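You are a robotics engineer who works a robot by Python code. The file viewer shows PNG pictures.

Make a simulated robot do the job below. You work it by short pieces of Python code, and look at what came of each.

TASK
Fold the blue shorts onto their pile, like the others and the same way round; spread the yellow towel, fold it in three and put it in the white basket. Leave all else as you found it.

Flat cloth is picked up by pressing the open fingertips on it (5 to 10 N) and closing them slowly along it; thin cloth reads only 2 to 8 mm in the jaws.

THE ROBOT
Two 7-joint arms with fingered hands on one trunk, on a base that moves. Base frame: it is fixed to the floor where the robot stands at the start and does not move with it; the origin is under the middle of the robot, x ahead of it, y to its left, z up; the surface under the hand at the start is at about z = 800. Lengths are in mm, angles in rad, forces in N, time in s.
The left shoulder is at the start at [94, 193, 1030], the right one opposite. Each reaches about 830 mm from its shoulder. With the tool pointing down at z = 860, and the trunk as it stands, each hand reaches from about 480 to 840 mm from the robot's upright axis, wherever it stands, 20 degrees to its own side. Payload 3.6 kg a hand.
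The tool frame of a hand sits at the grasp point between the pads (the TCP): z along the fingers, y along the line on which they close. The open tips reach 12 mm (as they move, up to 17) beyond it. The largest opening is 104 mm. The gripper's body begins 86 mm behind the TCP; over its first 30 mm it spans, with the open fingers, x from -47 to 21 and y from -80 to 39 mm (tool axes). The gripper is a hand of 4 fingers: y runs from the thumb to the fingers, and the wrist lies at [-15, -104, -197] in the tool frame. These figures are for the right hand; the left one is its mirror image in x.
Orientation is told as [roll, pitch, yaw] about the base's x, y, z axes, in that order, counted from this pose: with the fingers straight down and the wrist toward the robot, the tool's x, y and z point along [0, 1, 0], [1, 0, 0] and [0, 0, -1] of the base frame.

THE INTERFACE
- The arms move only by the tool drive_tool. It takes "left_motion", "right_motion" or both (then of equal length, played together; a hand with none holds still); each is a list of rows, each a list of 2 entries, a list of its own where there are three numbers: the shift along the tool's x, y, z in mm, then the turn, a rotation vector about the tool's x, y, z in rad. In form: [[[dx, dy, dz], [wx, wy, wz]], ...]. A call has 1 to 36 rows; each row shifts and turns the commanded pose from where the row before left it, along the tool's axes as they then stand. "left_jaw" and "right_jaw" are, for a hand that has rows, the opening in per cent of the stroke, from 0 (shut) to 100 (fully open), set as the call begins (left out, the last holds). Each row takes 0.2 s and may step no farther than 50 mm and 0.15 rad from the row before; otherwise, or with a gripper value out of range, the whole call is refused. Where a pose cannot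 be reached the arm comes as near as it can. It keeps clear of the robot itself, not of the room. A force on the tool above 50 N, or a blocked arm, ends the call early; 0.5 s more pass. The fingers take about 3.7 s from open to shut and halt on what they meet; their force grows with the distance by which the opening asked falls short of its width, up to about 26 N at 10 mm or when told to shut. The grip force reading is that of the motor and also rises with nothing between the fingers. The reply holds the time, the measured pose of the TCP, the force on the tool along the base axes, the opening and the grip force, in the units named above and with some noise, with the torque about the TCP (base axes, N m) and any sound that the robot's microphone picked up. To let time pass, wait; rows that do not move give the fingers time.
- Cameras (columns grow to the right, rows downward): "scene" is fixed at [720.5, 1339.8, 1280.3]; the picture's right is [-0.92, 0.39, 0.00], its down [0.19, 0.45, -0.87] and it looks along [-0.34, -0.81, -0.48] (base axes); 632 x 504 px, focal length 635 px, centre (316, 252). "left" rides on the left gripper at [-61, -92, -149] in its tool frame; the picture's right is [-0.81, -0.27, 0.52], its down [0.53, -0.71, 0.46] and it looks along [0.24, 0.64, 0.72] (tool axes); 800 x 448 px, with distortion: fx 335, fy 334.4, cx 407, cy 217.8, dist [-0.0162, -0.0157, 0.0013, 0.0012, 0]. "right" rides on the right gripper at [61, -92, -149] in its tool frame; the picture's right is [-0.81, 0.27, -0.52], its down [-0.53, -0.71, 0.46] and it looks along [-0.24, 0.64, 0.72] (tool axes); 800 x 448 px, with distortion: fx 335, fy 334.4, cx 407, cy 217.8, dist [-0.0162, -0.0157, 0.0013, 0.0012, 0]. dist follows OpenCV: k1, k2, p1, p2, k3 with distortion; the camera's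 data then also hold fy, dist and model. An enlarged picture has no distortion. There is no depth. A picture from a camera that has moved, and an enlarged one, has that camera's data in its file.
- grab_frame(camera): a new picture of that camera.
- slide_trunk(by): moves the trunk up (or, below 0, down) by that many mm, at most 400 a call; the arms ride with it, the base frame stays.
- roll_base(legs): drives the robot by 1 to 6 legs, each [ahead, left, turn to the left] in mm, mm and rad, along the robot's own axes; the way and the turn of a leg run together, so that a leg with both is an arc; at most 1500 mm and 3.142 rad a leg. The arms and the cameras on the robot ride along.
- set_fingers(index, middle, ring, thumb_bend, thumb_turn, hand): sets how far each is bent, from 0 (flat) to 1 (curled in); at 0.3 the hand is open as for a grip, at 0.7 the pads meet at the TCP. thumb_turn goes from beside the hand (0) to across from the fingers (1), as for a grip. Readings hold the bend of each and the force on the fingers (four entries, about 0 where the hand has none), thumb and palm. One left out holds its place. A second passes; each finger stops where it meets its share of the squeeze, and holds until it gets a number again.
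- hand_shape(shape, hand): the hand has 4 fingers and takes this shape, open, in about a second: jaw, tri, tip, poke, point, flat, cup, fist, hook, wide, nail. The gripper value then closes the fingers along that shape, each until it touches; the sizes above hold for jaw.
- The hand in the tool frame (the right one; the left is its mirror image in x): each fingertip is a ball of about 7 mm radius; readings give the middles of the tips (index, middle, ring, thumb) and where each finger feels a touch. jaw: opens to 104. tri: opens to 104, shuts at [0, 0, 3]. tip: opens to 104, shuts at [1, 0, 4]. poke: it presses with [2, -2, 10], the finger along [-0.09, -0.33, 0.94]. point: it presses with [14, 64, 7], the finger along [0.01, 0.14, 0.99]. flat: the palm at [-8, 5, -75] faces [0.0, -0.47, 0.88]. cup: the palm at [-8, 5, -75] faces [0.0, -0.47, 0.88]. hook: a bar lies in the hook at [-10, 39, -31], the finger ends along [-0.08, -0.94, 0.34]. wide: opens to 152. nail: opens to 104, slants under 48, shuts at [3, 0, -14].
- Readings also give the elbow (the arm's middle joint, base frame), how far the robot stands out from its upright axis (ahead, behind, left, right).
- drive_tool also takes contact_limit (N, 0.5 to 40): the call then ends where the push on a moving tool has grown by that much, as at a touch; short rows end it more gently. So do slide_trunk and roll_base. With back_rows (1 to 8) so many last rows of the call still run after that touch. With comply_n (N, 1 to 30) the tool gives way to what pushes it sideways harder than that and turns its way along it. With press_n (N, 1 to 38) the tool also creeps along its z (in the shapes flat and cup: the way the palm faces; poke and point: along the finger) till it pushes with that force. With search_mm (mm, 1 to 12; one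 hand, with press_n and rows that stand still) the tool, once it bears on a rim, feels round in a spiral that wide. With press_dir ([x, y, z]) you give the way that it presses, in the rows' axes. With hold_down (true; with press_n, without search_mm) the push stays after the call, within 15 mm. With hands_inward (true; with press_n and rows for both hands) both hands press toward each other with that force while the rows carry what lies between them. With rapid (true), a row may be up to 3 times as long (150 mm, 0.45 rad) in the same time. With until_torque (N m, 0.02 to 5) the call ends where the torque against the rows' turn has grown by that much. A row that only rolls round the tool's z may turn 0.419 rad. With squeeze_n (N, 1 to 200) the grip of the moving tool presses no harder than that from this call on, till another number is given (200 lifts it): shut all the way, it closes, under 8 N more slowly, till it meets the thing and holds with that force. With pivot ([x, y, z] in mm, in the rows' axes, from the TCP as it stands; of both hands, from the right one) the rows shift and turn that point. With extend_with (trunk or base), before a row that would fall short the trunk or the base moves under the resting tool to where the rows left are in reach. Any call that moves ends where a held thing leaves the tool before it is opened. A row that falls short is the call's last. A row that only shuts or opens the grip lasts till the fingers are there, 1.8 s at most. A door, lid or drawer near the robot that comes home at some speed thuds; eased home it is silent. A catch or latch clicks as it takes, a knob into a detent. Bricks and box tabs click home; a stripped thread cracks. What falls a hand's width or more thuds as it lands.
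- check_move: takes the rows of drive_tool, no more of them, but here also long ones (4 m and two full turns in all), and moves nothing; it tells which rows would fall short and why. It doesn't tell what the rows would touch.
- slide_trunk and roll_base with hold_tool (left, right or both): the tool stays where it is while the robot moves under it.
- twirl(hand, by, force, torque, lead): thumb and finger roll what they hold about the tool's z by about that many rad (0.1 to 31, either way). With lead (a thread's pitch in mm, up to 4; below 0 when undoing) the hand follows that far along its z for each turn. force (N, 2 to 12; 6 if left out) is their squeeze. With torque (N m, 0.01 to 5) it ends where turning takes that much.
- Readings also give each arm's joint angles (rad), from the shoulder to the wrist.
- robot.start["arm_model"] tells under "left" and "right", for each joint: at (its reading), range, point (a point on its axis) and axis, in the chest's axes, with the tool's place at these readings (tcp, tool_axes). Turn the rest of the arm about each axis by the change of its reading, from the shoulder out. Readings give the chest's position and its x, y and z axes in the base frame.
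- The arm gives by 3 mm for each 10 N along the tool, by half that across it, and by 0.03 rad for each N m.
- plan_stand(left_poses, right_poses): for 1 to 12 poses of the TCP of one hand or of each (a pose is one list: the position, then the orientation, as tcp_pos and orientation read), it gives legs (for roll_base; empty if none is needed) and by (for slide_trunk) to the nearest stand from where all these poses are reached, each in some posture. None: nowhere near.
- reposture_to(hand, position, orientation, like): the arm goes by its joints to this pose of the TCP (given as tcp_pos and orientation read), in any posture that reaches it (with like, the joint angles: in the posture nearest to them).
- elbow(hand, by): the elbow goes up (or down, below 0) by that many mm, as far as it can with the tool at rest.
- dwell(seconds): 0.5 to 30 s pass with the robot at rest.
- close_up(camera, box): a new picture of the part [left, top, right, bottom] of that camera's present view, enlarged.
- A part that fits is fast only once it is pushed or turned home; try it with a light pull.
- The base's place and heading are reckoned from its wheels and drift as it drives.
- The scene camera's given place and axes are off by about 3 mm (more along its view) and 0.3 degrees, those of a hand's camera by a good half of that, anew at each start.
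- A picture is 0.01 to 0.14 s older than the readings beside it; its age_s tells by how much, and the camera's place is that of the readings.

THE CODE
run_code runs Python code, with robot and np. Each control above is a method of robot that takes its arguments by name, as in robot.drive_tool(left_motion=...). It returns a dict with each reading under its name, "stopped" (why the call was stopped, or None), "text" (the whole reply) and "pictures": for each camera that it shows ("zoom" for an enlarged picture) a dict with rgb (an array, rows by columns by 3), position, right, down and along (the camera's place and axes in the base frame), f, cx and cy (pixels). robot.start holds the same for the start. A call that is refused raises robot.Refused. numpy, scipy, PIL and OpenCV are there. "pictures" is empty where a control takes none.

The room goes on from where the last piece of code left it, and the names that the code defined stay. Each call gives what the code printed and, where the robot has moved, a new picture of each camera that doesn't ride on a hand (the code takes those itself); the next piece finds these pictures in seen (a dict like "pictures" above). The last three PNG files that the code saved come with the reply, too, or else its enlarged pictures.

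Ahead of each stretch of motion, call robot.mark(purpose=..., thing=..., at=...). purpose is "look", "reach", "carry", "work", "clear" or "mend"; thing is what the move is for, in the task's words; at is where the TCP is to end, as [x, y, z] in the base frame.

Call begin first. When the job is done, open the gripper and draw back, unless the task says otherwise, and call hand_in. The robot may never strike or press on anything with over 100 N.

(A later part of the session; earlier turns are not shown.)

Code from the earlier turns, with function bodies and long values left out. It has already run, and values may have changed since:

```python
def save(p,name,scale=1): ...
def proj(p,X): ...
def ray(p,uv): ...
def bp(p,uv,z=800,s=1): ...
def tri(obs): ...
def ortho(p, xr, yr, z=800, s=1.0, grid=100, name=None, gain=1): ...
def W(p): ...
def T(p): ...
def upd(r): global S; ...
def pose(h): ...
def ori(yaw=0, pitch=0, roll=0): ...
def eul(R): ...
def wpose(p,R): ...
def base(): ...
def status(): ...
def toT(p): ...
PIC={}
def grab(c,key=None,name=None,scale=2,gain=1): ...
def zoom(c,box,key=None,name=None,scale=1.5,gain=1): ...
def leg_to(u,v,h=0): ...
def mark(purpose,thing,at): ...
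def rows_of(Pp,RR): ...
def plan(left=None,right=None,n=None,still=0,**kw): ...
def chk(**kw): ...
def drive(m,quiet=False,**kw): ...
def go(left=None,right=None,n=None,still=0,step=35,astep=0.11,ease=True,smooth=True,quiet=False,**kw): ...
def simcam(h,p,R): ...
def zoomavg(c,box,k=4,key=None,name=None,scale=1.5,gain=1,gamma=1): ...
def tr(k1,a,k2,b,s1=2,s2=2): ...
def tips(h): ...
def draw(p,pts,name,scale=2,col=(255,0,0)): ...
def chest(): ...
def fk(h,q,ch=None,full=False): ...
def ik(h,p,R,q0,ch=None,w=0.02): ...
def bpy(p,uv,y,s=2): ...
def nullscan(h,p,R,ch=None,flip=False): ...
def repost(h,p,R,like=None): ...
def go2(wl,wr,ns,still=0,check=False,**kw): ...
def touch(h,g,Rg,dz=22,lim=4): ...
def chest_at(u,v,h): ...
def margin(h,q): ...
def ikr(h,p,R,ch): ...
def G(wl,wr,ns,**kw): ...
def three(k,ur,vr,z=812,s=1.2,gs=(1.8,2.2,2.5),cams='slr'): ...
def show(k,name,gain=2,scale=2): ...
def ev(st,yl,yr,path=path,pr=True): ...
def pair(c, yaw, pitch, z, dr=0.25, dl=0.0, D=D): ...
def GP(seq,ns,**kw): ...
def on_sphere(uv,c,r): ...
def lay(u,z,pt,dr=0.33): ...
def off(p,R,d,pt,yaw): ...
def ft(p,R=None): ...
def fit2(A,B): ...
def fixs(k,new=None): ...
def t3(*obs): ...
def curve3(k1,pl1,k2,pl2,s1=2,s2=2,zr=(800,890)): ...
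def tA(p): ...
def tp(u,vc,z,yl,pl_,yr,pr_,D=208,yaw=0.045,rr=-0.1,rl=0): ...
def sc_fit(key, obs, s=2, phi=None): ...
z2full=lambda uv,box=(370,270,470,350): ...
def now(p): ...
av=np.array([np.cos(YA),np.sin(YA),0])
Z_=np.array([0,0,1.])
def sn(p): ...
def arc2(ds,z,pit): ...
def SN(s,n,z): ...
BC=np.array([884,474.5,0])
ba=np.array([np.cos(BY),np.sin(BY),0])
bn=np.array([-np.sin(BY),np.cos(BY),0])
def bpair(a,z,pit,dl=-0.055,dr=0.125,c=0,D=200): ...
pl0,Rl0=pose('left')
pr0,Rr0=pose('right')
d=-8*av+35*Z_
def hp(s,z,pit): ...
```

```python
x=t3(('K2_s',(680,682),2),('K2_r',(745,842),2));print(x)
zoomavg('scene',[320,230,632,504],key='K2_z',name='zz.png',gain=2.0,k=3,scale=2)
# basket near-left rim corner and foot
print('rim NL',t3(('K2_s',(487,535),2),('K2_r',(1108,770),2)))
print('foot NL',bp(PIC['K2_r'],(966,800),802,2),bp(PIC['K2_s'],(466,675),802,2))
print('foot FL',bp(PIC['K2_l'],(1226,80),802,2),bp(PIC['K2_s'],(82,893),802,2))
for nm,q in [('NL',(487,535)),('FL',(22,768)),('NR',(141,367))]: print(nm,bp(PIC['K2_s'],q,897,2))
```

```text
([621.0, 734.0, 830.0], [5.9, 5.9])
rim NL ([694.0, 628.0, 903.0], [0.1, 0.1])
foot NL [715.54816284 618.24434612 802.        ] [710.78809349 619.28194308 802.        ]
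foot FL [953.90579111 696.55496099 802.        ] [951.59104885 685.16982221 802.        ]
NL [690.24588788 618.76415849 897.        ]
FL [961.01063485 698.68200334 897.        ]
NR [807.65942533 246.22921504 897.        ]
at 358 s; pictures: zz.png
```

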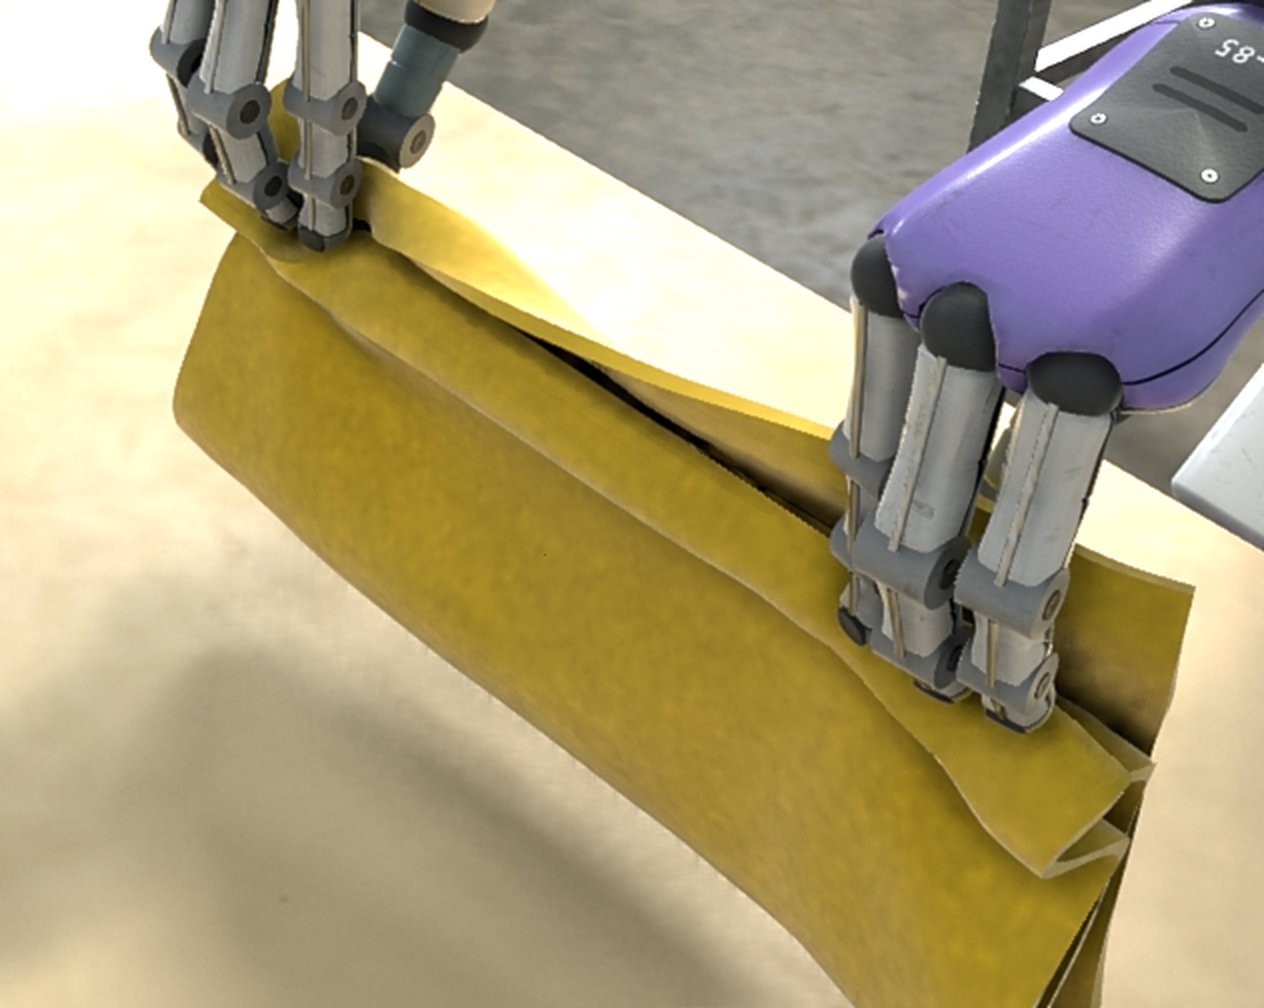

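```python
mark('carry','yellow towel',bpair(30,835,0)[1][0])
GP([hp(692,1055,-0.4)],[5])
leg=leg_to(145,290,0.27);print(leg)
r=upd(robot.roll_base(legs=[leg]));print(r['stopped']);status()
grab('left','L2_l','zl.png',gain=1.5);grab('right','L2_r','zr.png',gain=1.6);grab('scene','L2_s','zs.png',gain=1.4)
```

```text
t 359.1 stopped None base [-2.62080e+01  8.53253e+02  7.80000e-02] trunk [-328.0, 208.0]
left [ 617.7 1000.3 1056.4] rpy [ 0.004 -0.4    0.019] F [ 0.4 -1.5 -0.4] w 0.0 gf 25.7 ff [0.1, 0.0, 0.0, 0.1, 0.1, 0.0] elb [ 305. 1196. 1025.] q [ 1.82  0.48 -0.78  1.79  0.52 -1.55  0.76]
right [ 633.   802.8 1055.6] rpy [-0.002 -0.398  0.179] F [-0.1  0.6 -0.6] w 0.0 gf 26.2 ff [0.0, 0.1, 0.0, 0.0, 0.0, 0.0] elb [ 344.  517. 1091.] q [ 2.08  0.65 -1.16  1.79  0.73 -1.34  0.96]
[71.2201966263387, -585.2871142572187, 0.19200000000000003]
None
t 364.7 stopped None base [1.36460e+02 2.98931e+02 2.91000e-01] trunk [-328.0, 208.0]
left [ 738.7  580.3 1056. ] rpy [-0.002 -0.407  0.226] F [ 0.8 -1.1 -0.4] w 0.0 gf 25.8 ff [0.0, 0.1, 0.0, 0.1, 0.0, 0.1] elb [ 391.  708. 1024.] q [ 1.81  0.49 -0.78  1.8   0.51 -1.54  0.76]
right [ 793.8  390.4 1055.1] rpy [-0.002 -0.398  0.387] F [-0.3  0.6 -0.4] w 0.0 gf 26.6 ff [0.0, 0.1, 0.0, 0.0, 0.0, 0.1] elb [ 570.   50. 1091.] q [ 2.08  0.65 -1.16  1.79  0.73 -1.34  0.96]
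at 365 s; pictures: scene, zl.png, zr.png, zs.png
```

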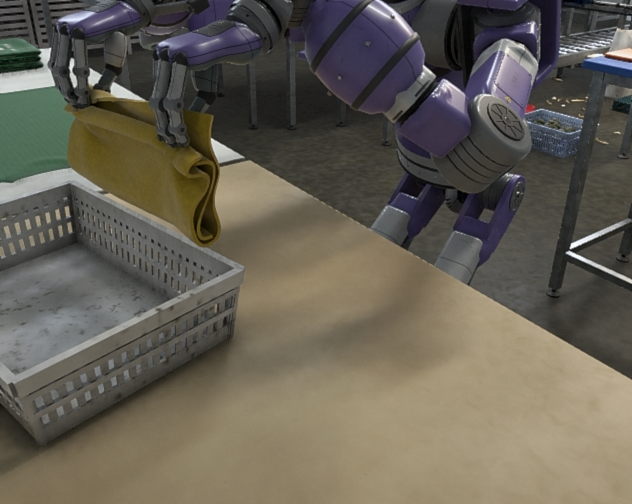

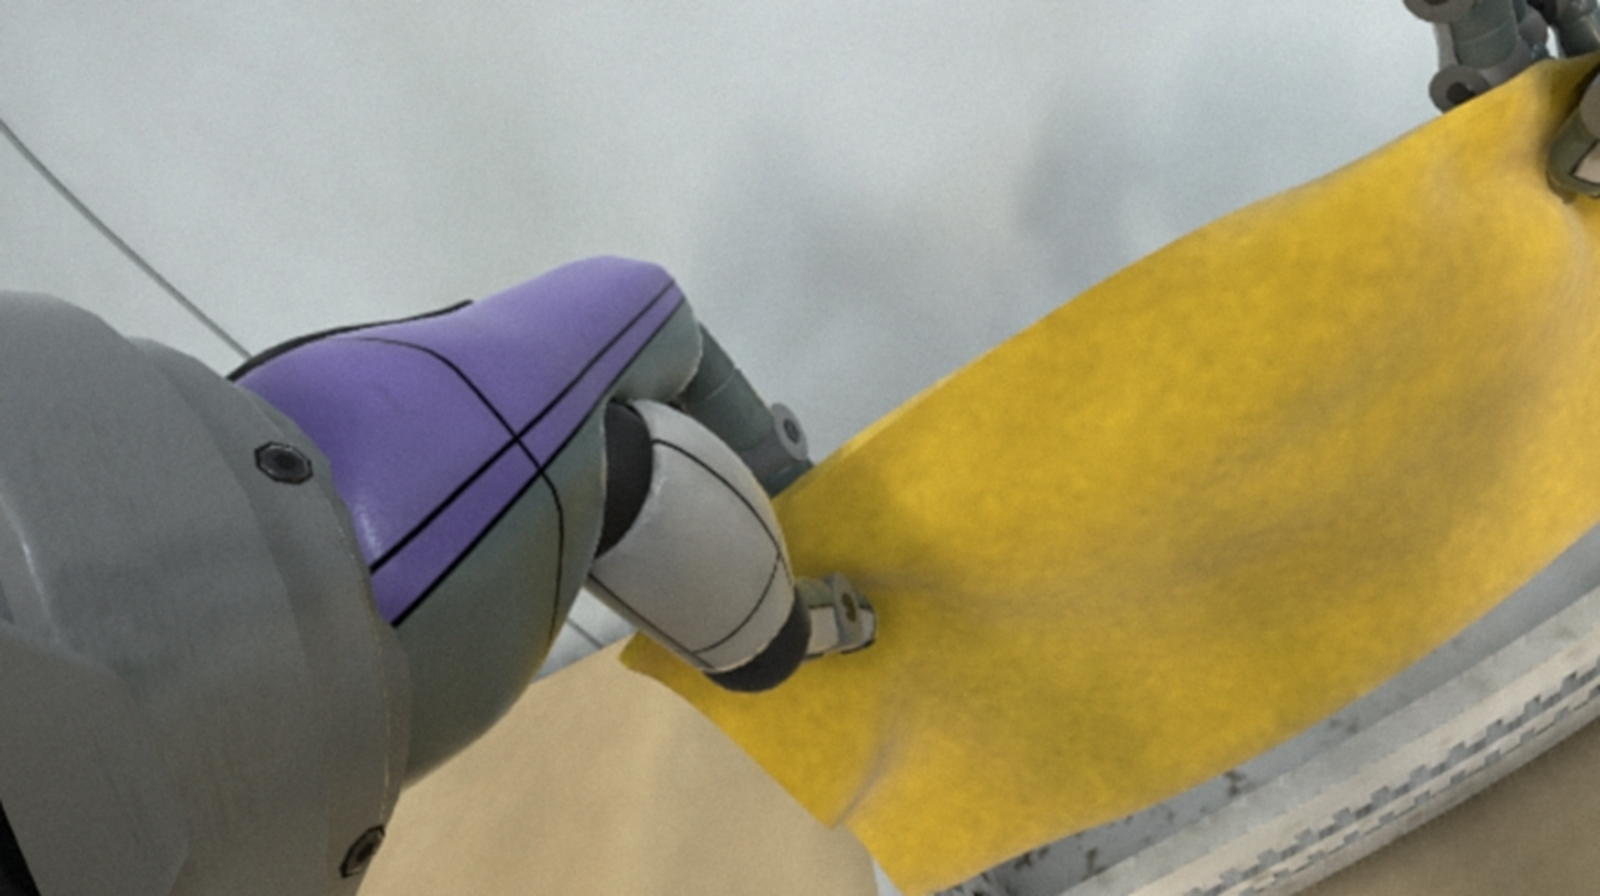

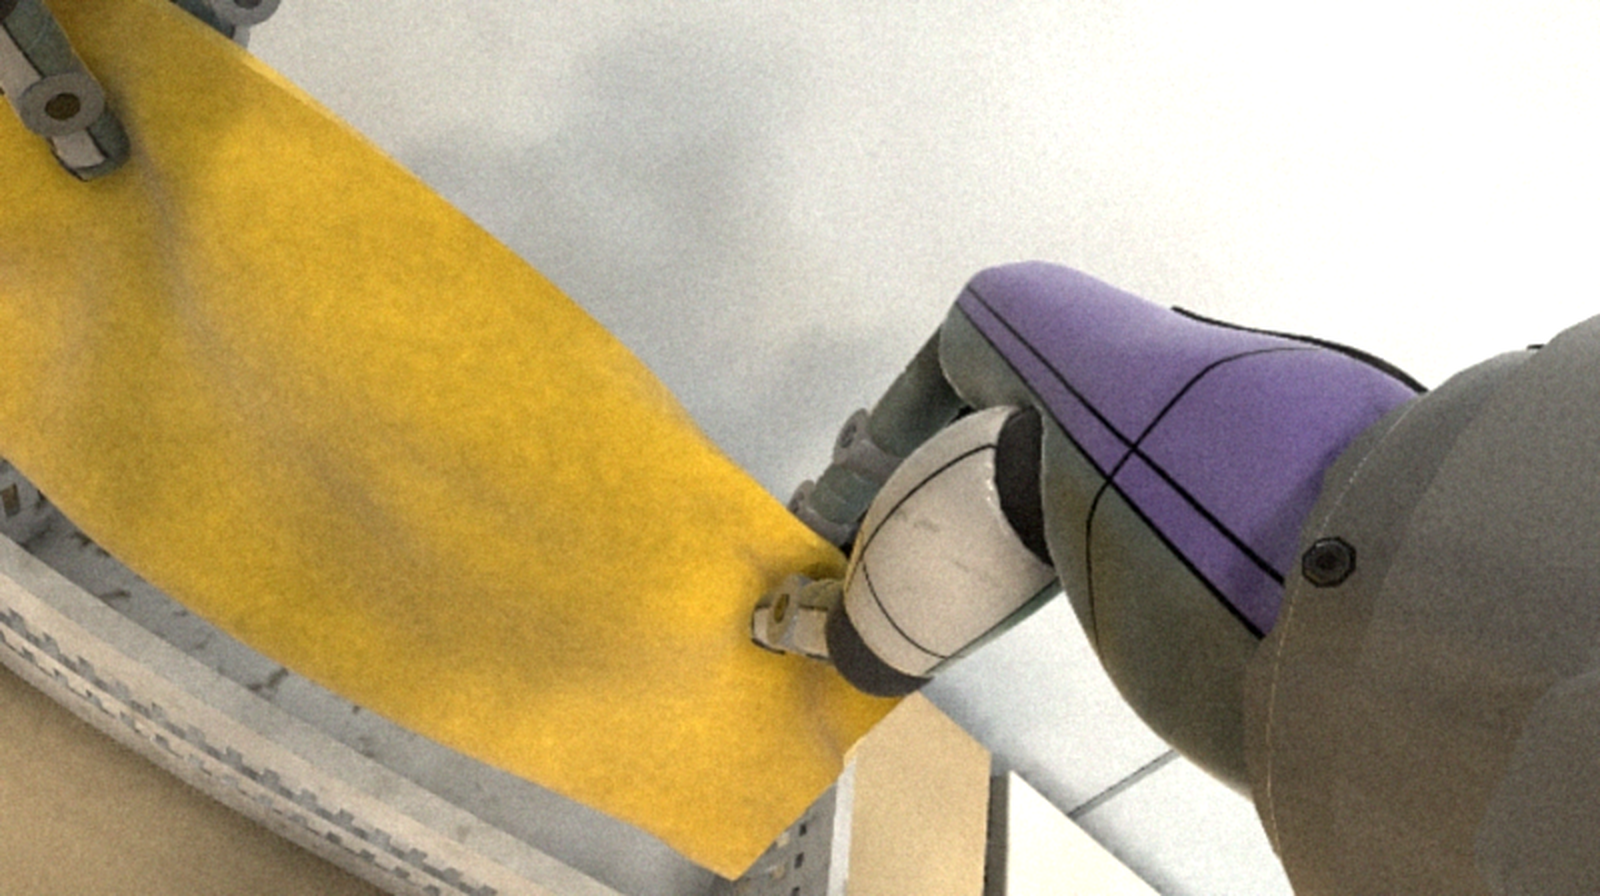

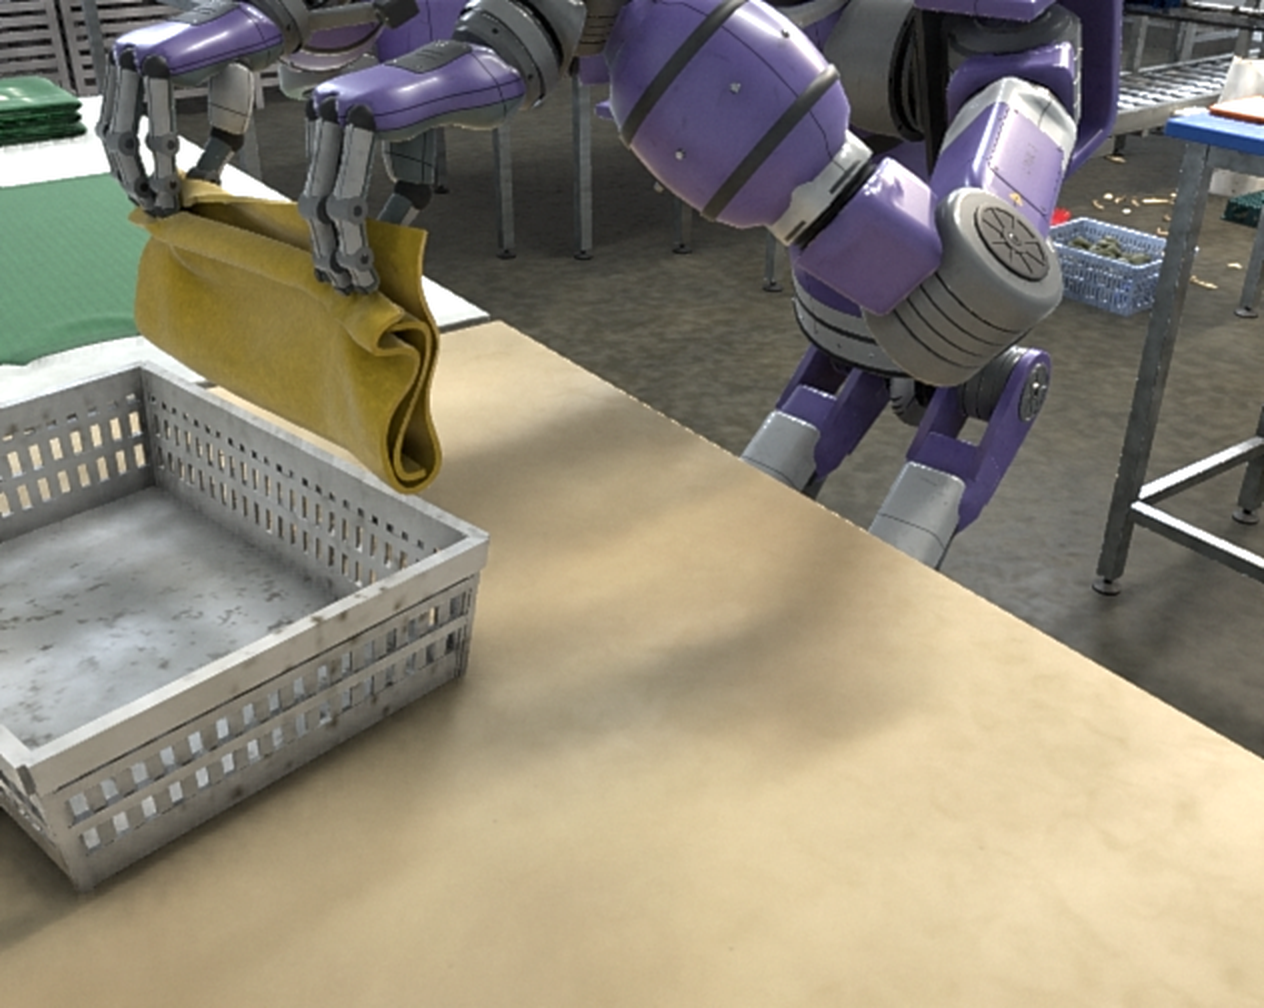

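```python
def AB(p): 
    d=np.array(p,float)-BC; return np.round([d@ba,d@bn,p[2]])
print('TCPs',AB(pose('left')[0]),AB(pose('right')[0]))
print('R cam near rim inner',[AB(bp(PIC['L2_r'],q,900,2)) for q in [(3,535),(300,722),(612,888)]])
print('R cam near rim outer',[AB(bp(PIC['L2_r'],q,900,2)) for q in [(3,575),(250,730),(530,888)]])
print('R cam right rim inner',[AB(bp(PIC['L2_r'],q,900,2)) for q in [(836,790),(829,890)]],'outer',[AB(bp(PIC['L2_r'],q,900,2)) for q in [(856,765),(849,890)]])
print('R cam floor-wall',AB(bp(PIC['L2_r'],(722,888),804,2)))
print('L cam near rim inner',[AB(bp(PIC['L2_l'],q,900,2)) for q in [(1068,890),(1350,745),(1596,590)]])
print('L cam left rim outer',AB(bp(PIC['L2_l'],(876,880),900,2)))
zoomavg('scene',[30,40,260,225],key='L2_z',name='zz.png',gain=1.8,k=3,scale=2)
fixs('L2_z');fixs('L2_s')
for h in ('left','right'):
    print(h,[np.round(np.array(proj(PIC['L2_z'],t))*2) for t in tips(h)])
```

```text
TCPs [-108.  144. 1056.] [-111.  -54. 1055.]
R cam near rim inner [array([-128.,  152.,  900.]), array([-128.,   40.,  900.]), array([-126.,  -82.,  900.])]
R cam near rim outer [array([-138.,  140.,  900.]), array([-137.,   50.,  900.]), array([-138.,  -54.,  900.])]
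R cam right rim inner [array([ -36., -174.,  900.]), array([ -85., -175.,  900.])] outer [array([ -16., -185.,  900.]), array([ -80., -186.,  900.])]
R cam floor-wall [ -49. -169.  804.]
L cam near rim inner [array([-127.,  152.,  900.]), array([-128.,   47.,  900.]), array([-126.,  -43.,  900.])]
L cam left rim outer [-91. 226. 900.]
left [array([786., 538.]), array([845., 570.]), array([900., 560.]), array([889., 557.])]
right [array([314., 369.]), array([275., 360.]), array([231., 330.]), array([368., 373.])]
at 365 s; pictures: zz.png
```

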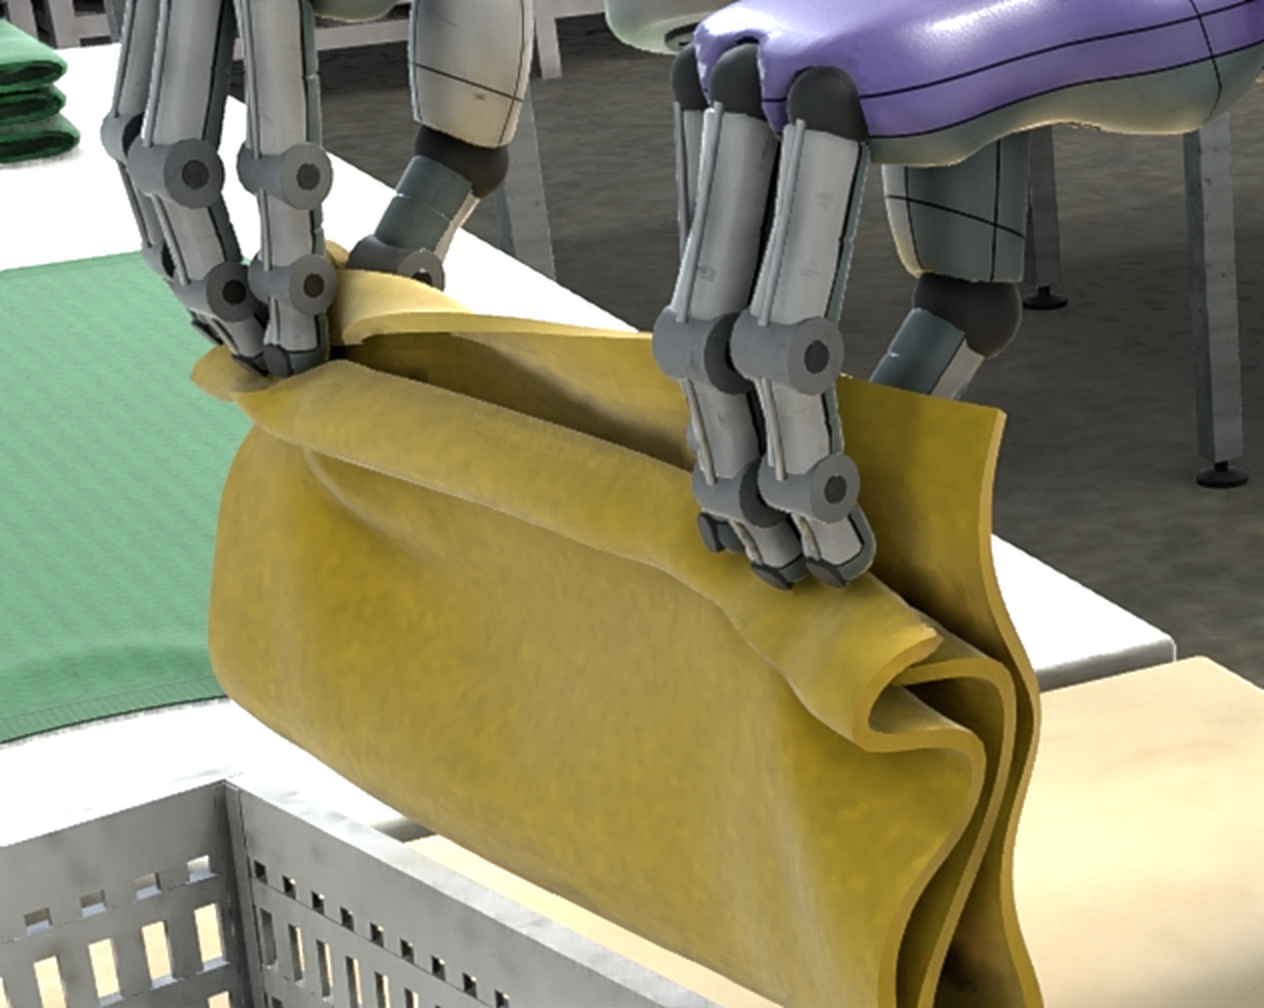

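```python
def bq(a,z,pit,c=15): return bpair(a,z,pit,dl=-0.06,dr=0.10,c=c,D=198)
print(np.linalg.norm(pose('left')[0]-pose('right')[0]))
seqA=[bq(-72,1030,-0.37,c=20),bq(-62,935,-0.3)];seqB=[bq(-30,905,-0.27),bq(6,872,-0.25),bq(36,840,-0.24)]
ok=go2([a for a,b in seqA+seqB],[b for a,b in seqA+seqB],[3,4,2,2,3],check=True)
if ok:
    mark('carry','yellow towel',seqB[-1][1][0])
    GP(seqA,[4,4])
    grab('left','M2_l','zl.png',gain=1.5);grab('right','M2_r','zr.png',gain=1.6);grab('scene','M2_s','zs.png',gain=1.5)
```

```text
197.75201642461198
30 0.02 every row is in reach
left fingertips at the last pose, as now bent (base frame): [[742.0, 765.0, 836.0], [733.0, 782.0, 835.0], [724.0, 796.0, 840.0], [721.0, 764.0, 833.0]]
right fingertips at the last pose, as now bent (base frame): [[832.0, 604.0, 836.0], [841.0, 591.0, 835.0], [851.0, 576.0, 839.0], [819.0, 590.0, 833.0]]
t 367.1 stopped None base [1.36515e+02 2.98714e+02 2.89000e-01] trunk [-328.0, 208.0]
left [791.4 564.5 935. ] rpy [-0.    -0.3    0.238] F [ 0.8 -1.5 -0.4] w 0.0 gf 26.1 ff [0.0, 0.0, 0.0, 0.1, 0.0, 0.0] elb [401. 673. 981.] q [ 1.69  0.37 -0.88  1.53  0.4  -1.34  0.77]
right [849.5 375.1 934.5] rpy [ 0.    -0.302  0.403] F [-0.4  0.9 -0.2] w 0.0 gf 25.9 ff [0.0, 0.0, 0.1, 0.0, 0.0, 0.0] elb [ 567.   52. 1043.] q [ 1.91  0.65 -1.23  1.56  0.7  -1.07  0.86]
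at 367 s; pictures: scene, zl.png, zr.png, zs.png
```

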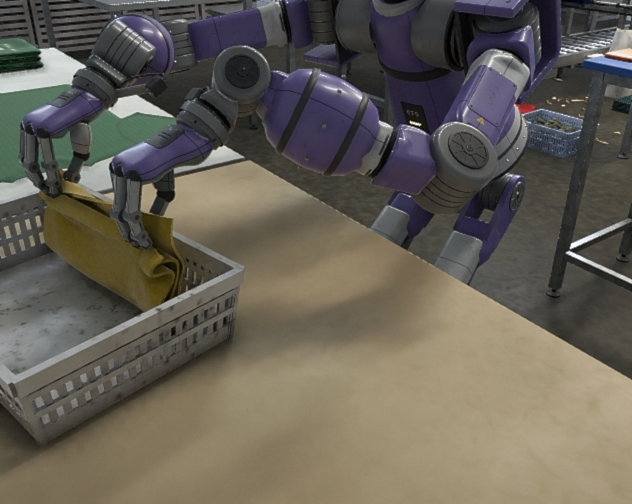

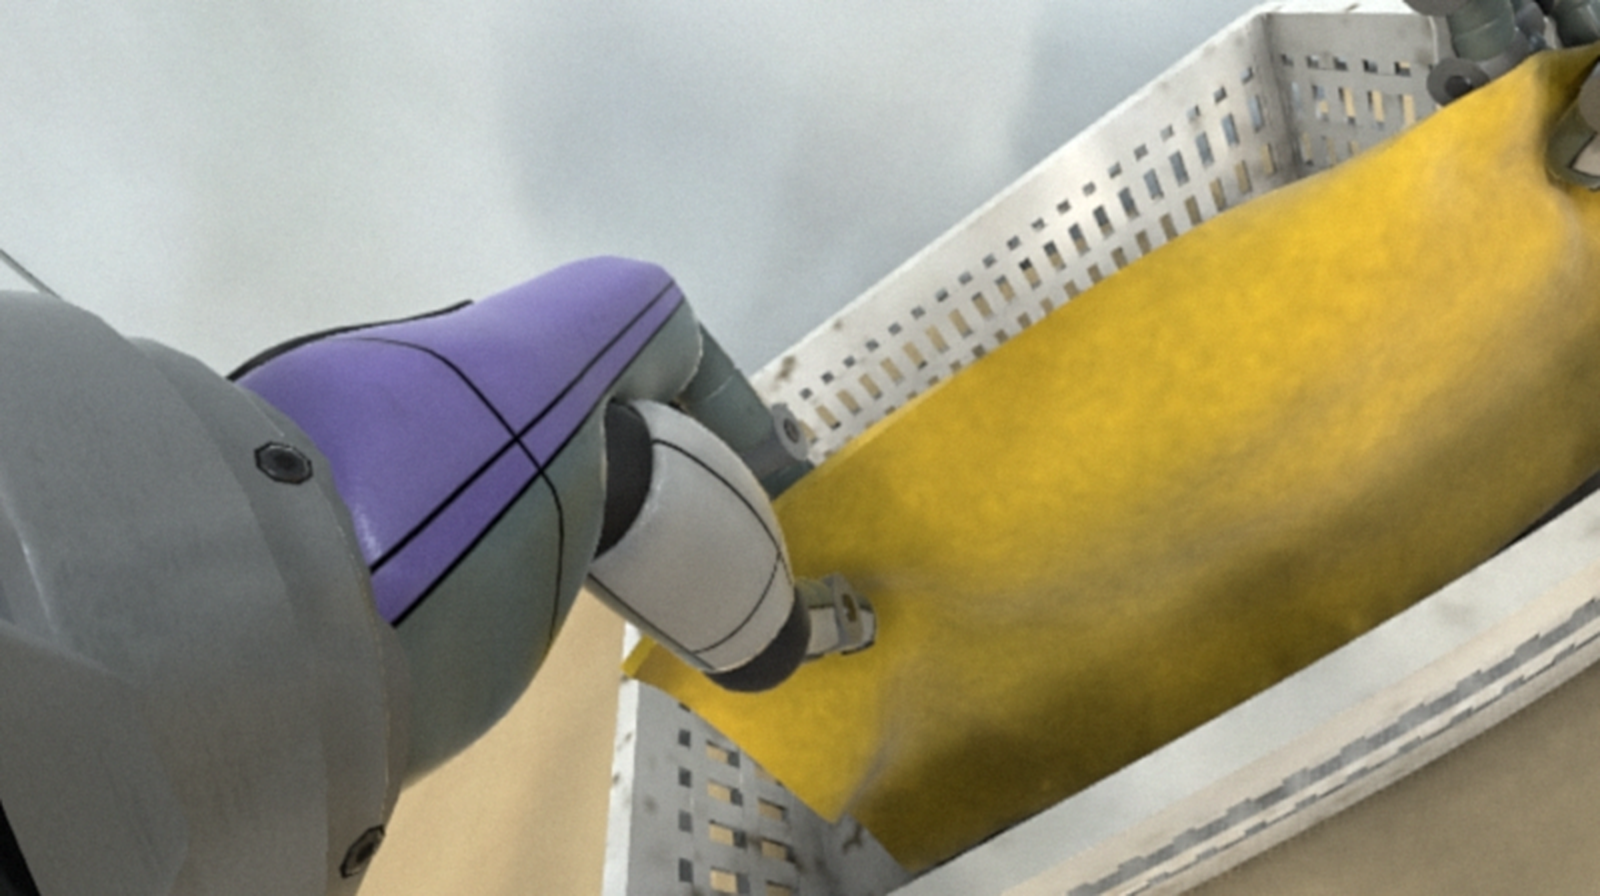

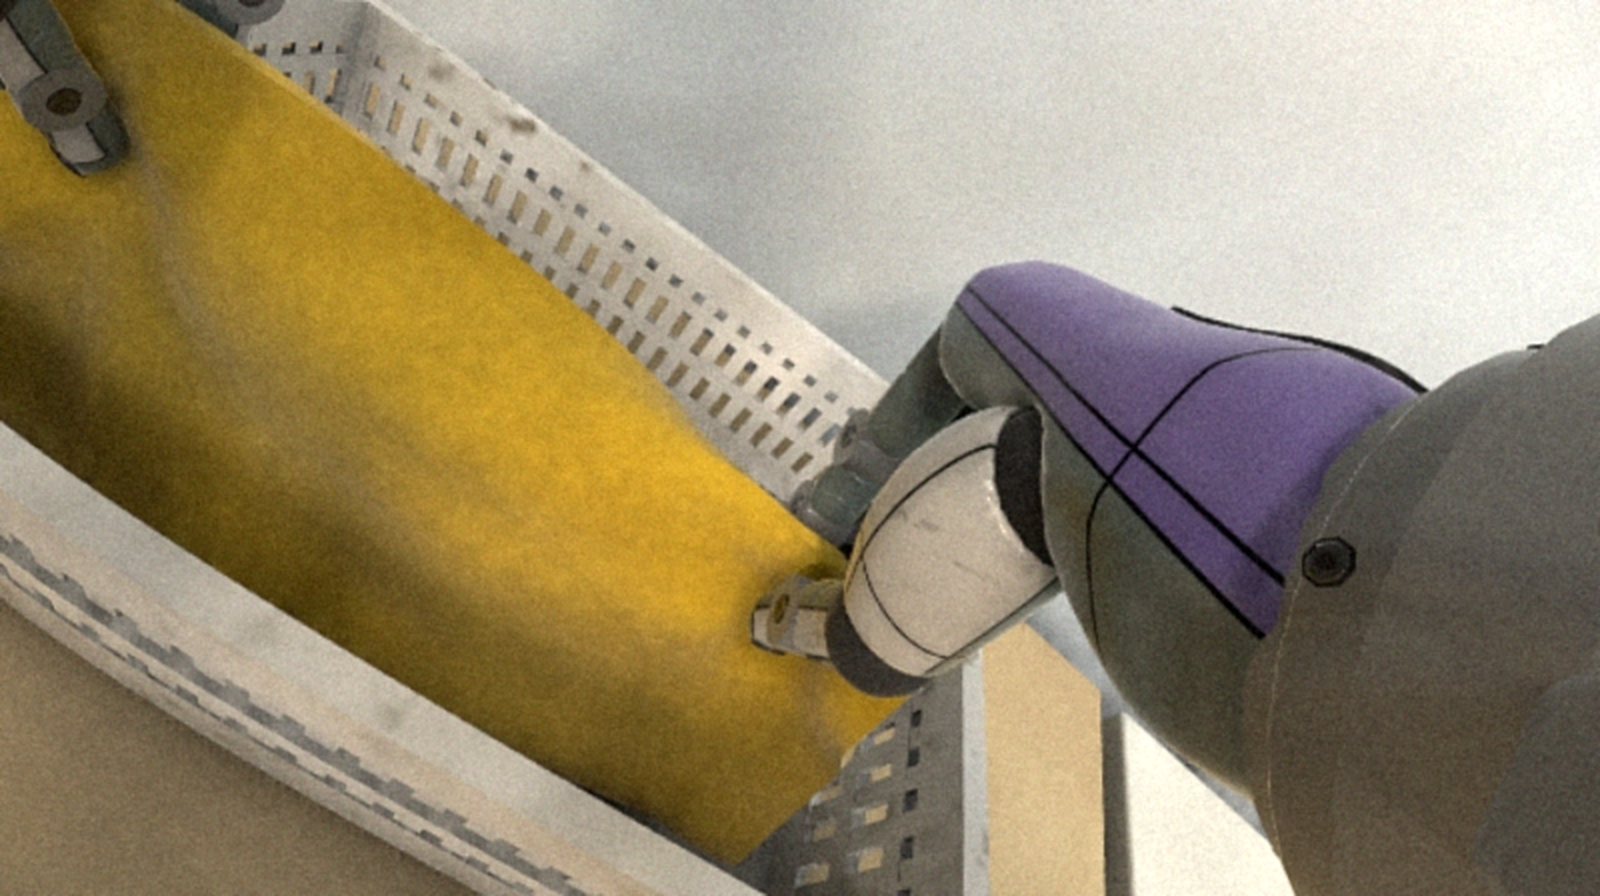

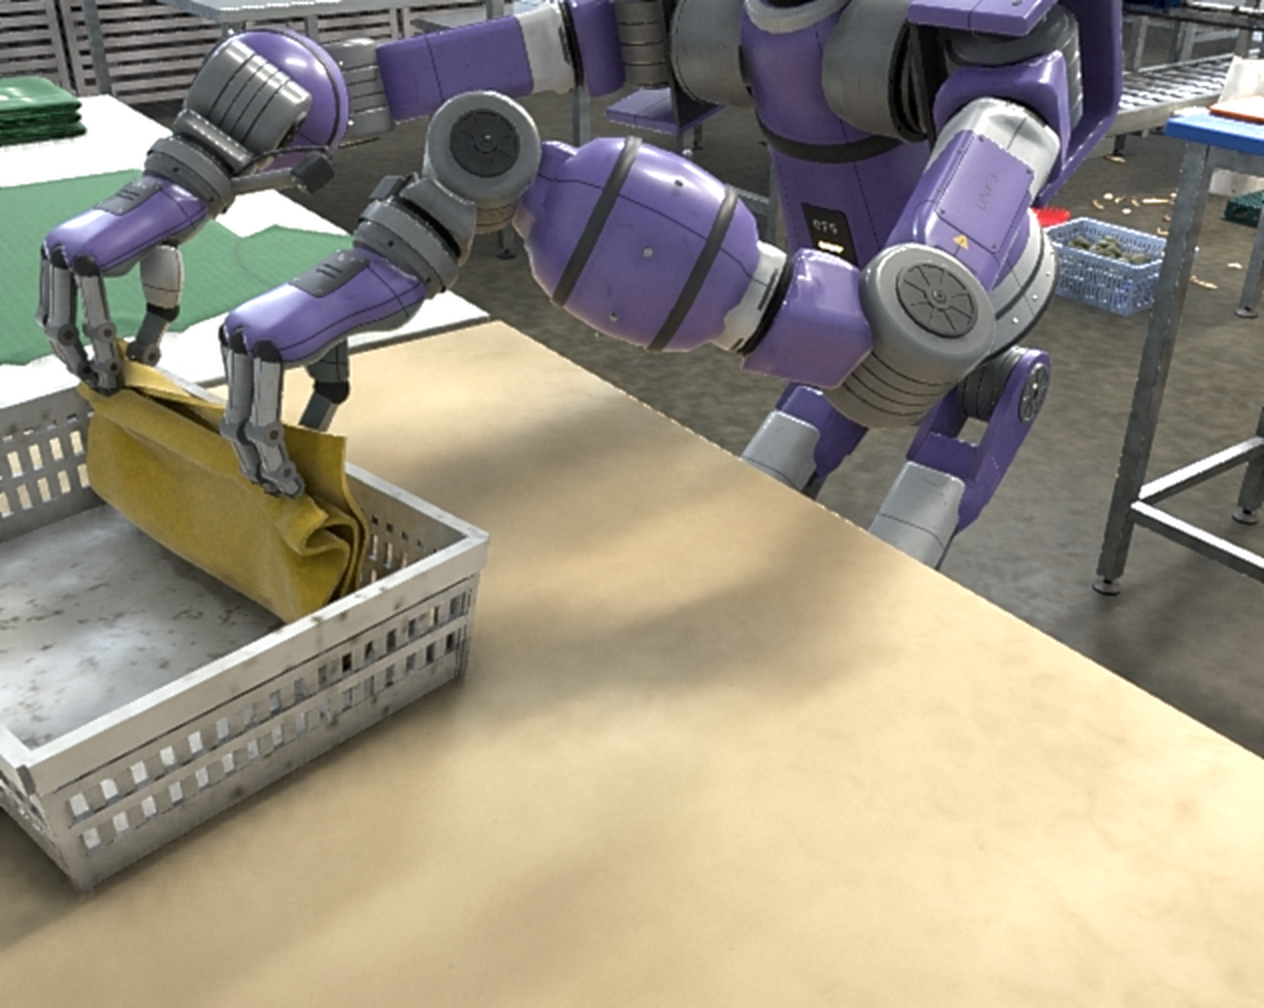

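```python
print('far rim',[AB(bp(PIC['M2_l'],q,900,2)) for q in [(755,372),(1255,10)]],[AB(bp(PIC['M2_r'],q,900,2)) for q in [(385,5),(885,380)]])
print('left rim inner',[AB(bp(PIC['M2_l'],q,900,2)) for q in [(638,690),(628,890)]],'right rim inner',[AB(bp(PIC['M2_r'],q,900,2)) for q in [(962,680),(963,890)]])
print('near rim inner',[AB(bp(PIC['M2_l'],q,900,2)) for q in [(895,892),(1595,490)]],[AB(bp(PIC['M2_r'],q,900,2)) for q in [(3,422),(760,890)]])
seqB=[bq(-56,915,-0.29),bq(-28,893,-0.27),bq(6,866,-0.25),bq(36,840,-0.24)]
GP(seqB,[2,2,2,3])
grab('left','N2_l','zl.png',gain=1.6);grab('right','N2_r','zr.png',gain=1.7);zoomavg('scene',[0,150,260,400],key='N2_z',name='zz.png',gain=1.8,k=2,scale=2)
```

```text
far rim [array([155., 141., 900.]), array([ 151., -174.,  900.])] [array([150., 216., 900.]), array([ 156., -113.,  900.])]
left rim inner [array([-22., 217., 900.]), array([-94., 215., 900.])] right rim inner [array([ -25., -173.,  900.]), array([ -98., -174.,  900.])]
near rim inner [array([-127.,  132.,  900.]), array([-125.,  -31.,  900.])] [array([-128.,   72.,  900.]), array([-125., -113.,  900.])]
t 369.7 stopped None base [1.36417e+02 2.98735e+02 2.89000e-01] trunk [-328.0, 208.0]
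left [884.2 594.1 839.9] rpy [ 0.    -0.246  0.239] F [ 0.9 -1.1  0.1] w 0.0 gf 26.6 ff [0.0, 0.0, 0.0, 0.0, 0.0, 0.0] elb [ 447.  597. 1003.] q [ 1.78  0.09 -0.91  0.68  0.45 -0.84  0.55]
right [943.4 404.7 840.4] rpy [ 0.002 -0.244  0.399] F [-0.6  0.7  0.3] w 0.0 gf 26.4 ff [0.1, 0.0, 0.0, 0.1, 0.1, 0.0] elb [ 573.  171. 1025.] q [ 1.88  0.26 -1.23  0.71  0.85 -0.7   0.46]
at 370 s; pictures: scene, zl.png, zr.png, zz.png
```

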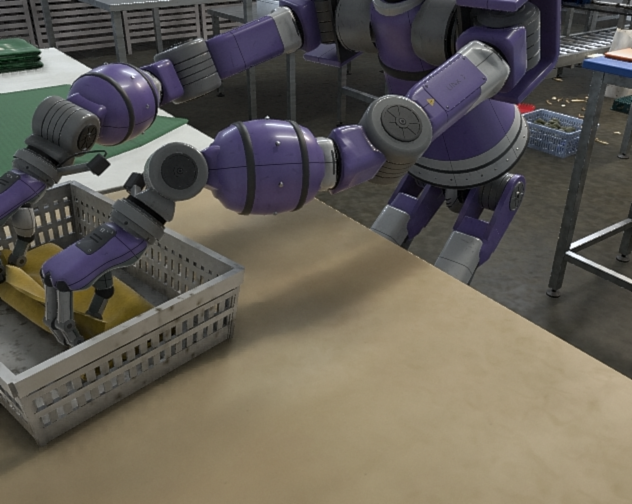

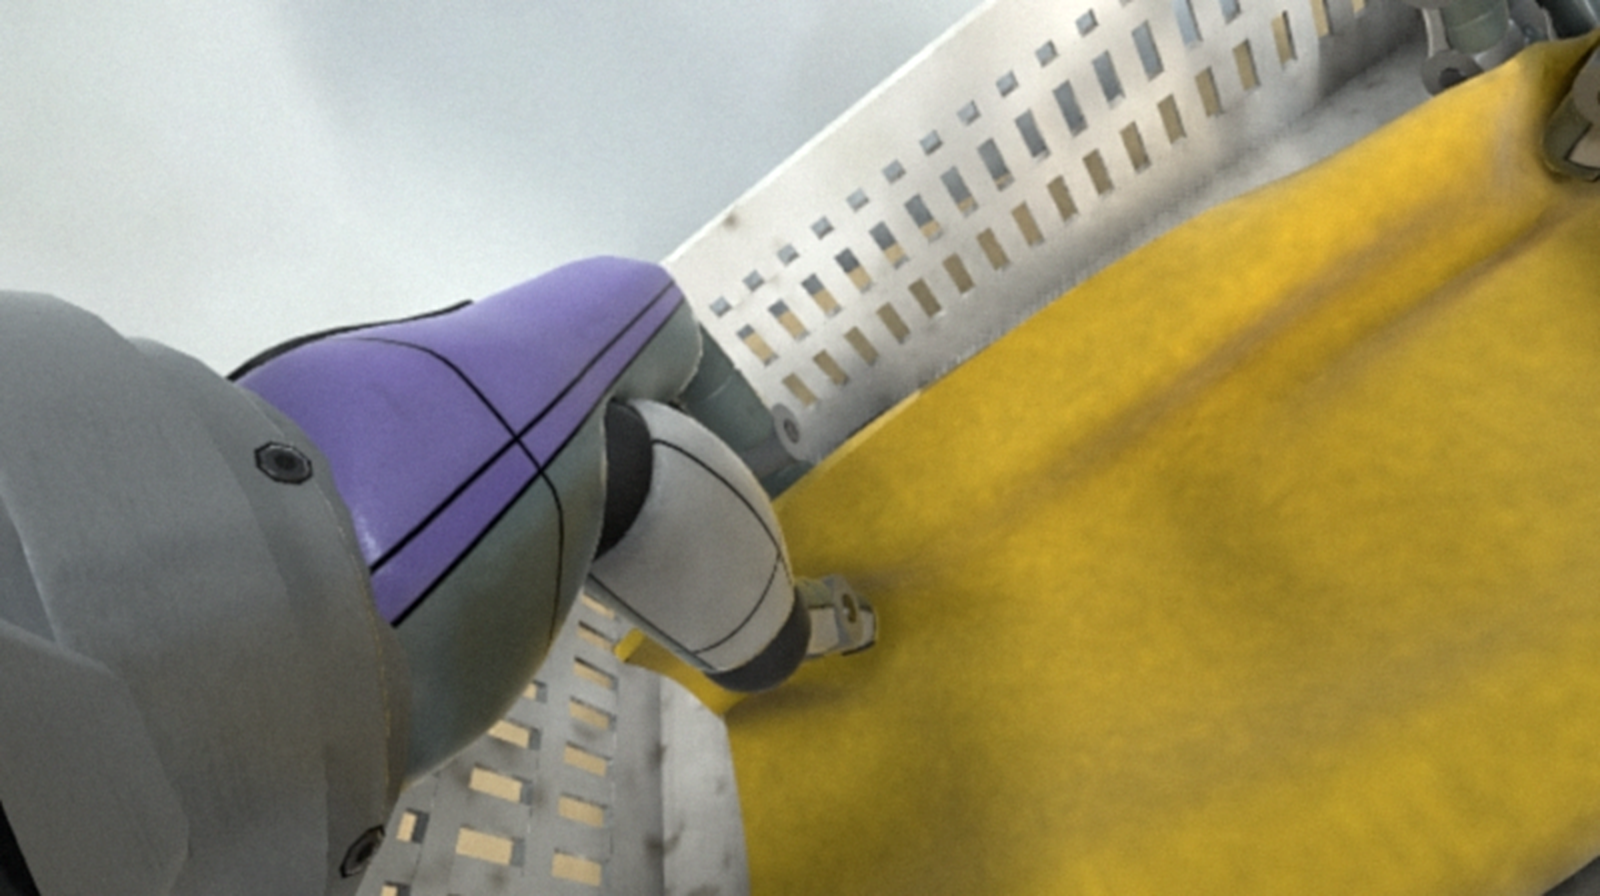

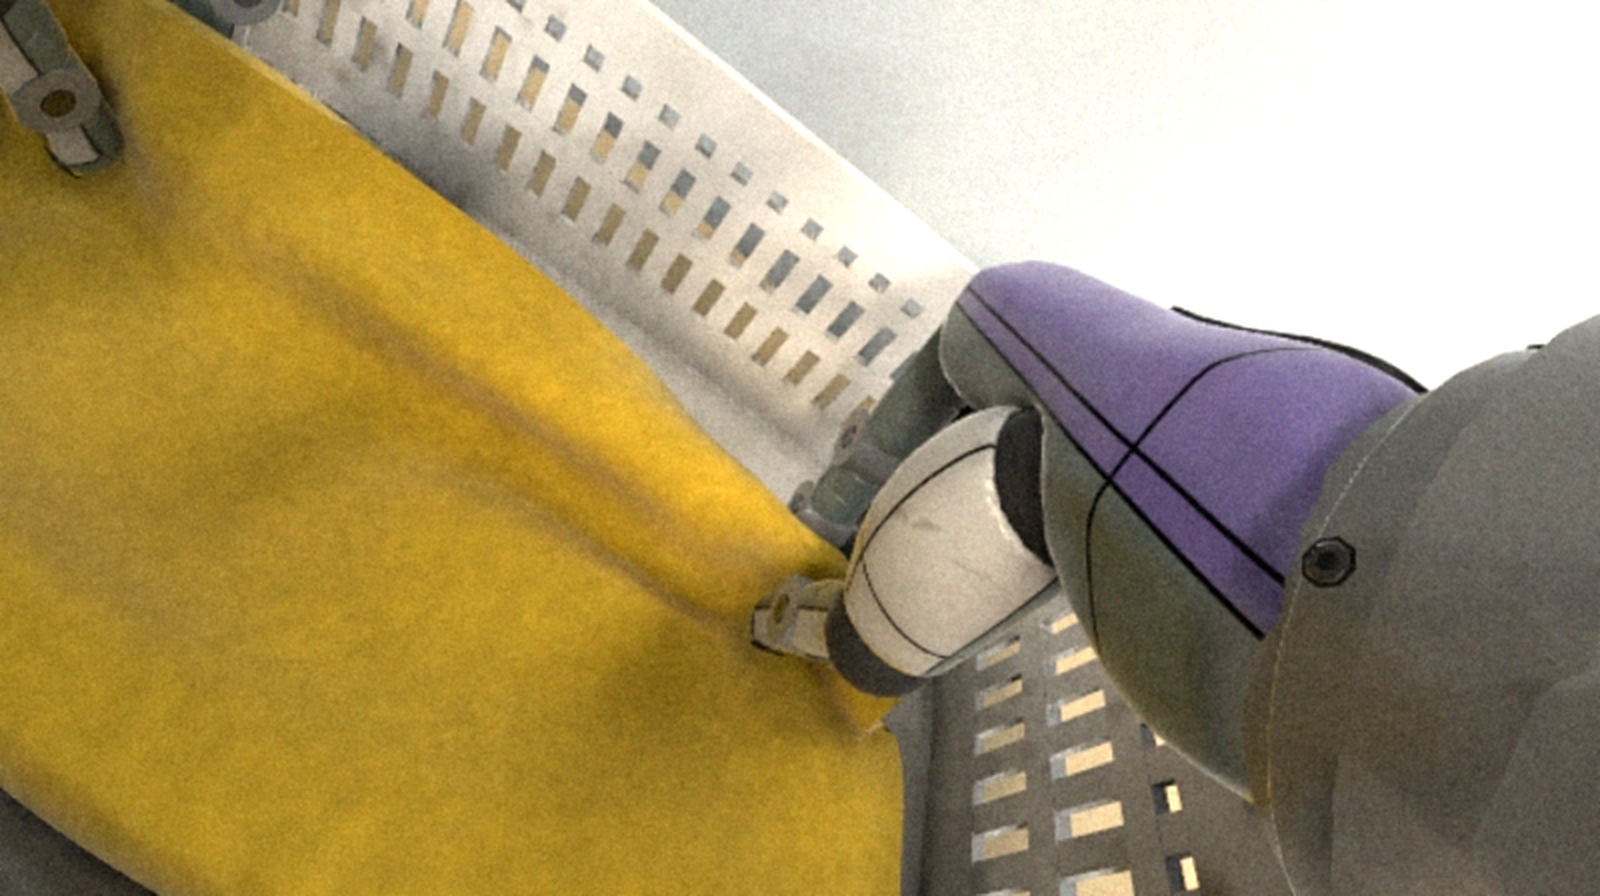

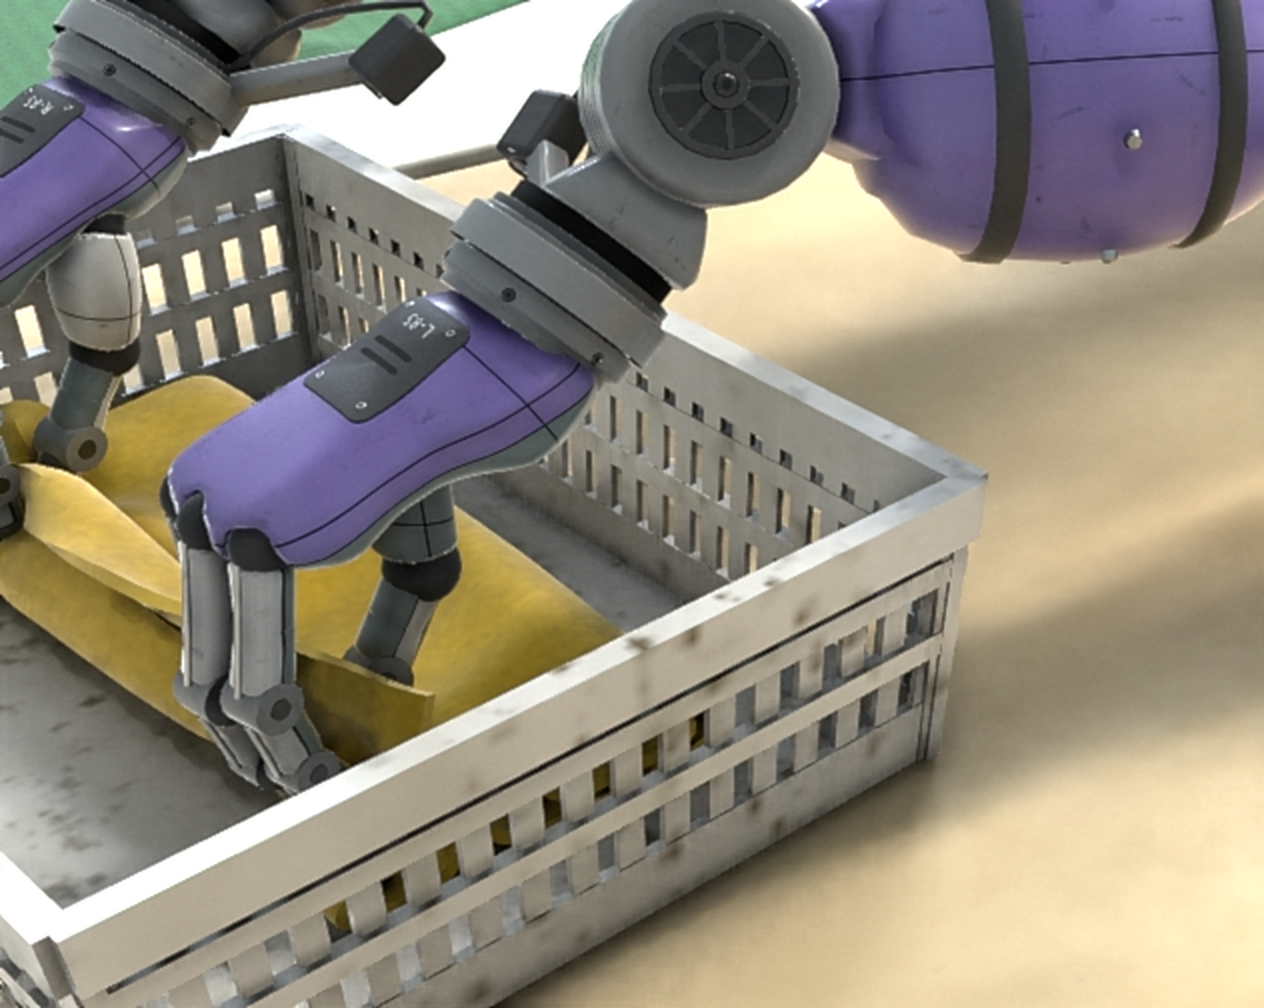

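```python
seqC=[bq(57,846,-0.27)]
mark('clear','yellow towel',bq(30,960,-0.2)[1][0])
GP(seqC,[8],left_jaw=45,right_jaw=45)
grab('left','O2_l','zl.png',gain=1.6);grab('right','O2_r','zr.png',gain=1.7);zoomavg('scene',[0,150,260,400],key='O2_z',name='zz.png',gain=1.8,k=2,scale=2)
```

```text
t 372.1 stopped None base [1.36536e+02 2.98811e+02 2.89000e-01] trunk [-328.0, 208.0]
left [904.1 600.7 846.6] rpy [-0.    -0.262  0.247] F [ 0.3  0.  -0.1] w 47.4 gf 0.2 ff [0.1, 0.0, 0.0, 0.0, 0.1, 0.0] elb [ 467.  554. 1044.] q [ 1.92 -0.06 -0.96  0.28  0.59 -0.65  0.42]
right [963.  411.2 846.3] rpy [-0.004 -0.267  0.401] F [-0.  -0.5 -0.2] w 45.9 gf 0.0 ff [0.0, 0.0, 0.0, 0.1, 0.1, 0.0] elb [ 569.  215. 1041.] q [ 1.93  0.12 -1.22  0.4   1.   -0.6   0.25]
at 372 s; pictures: scene, zl.png, zr.png, zz.png
```

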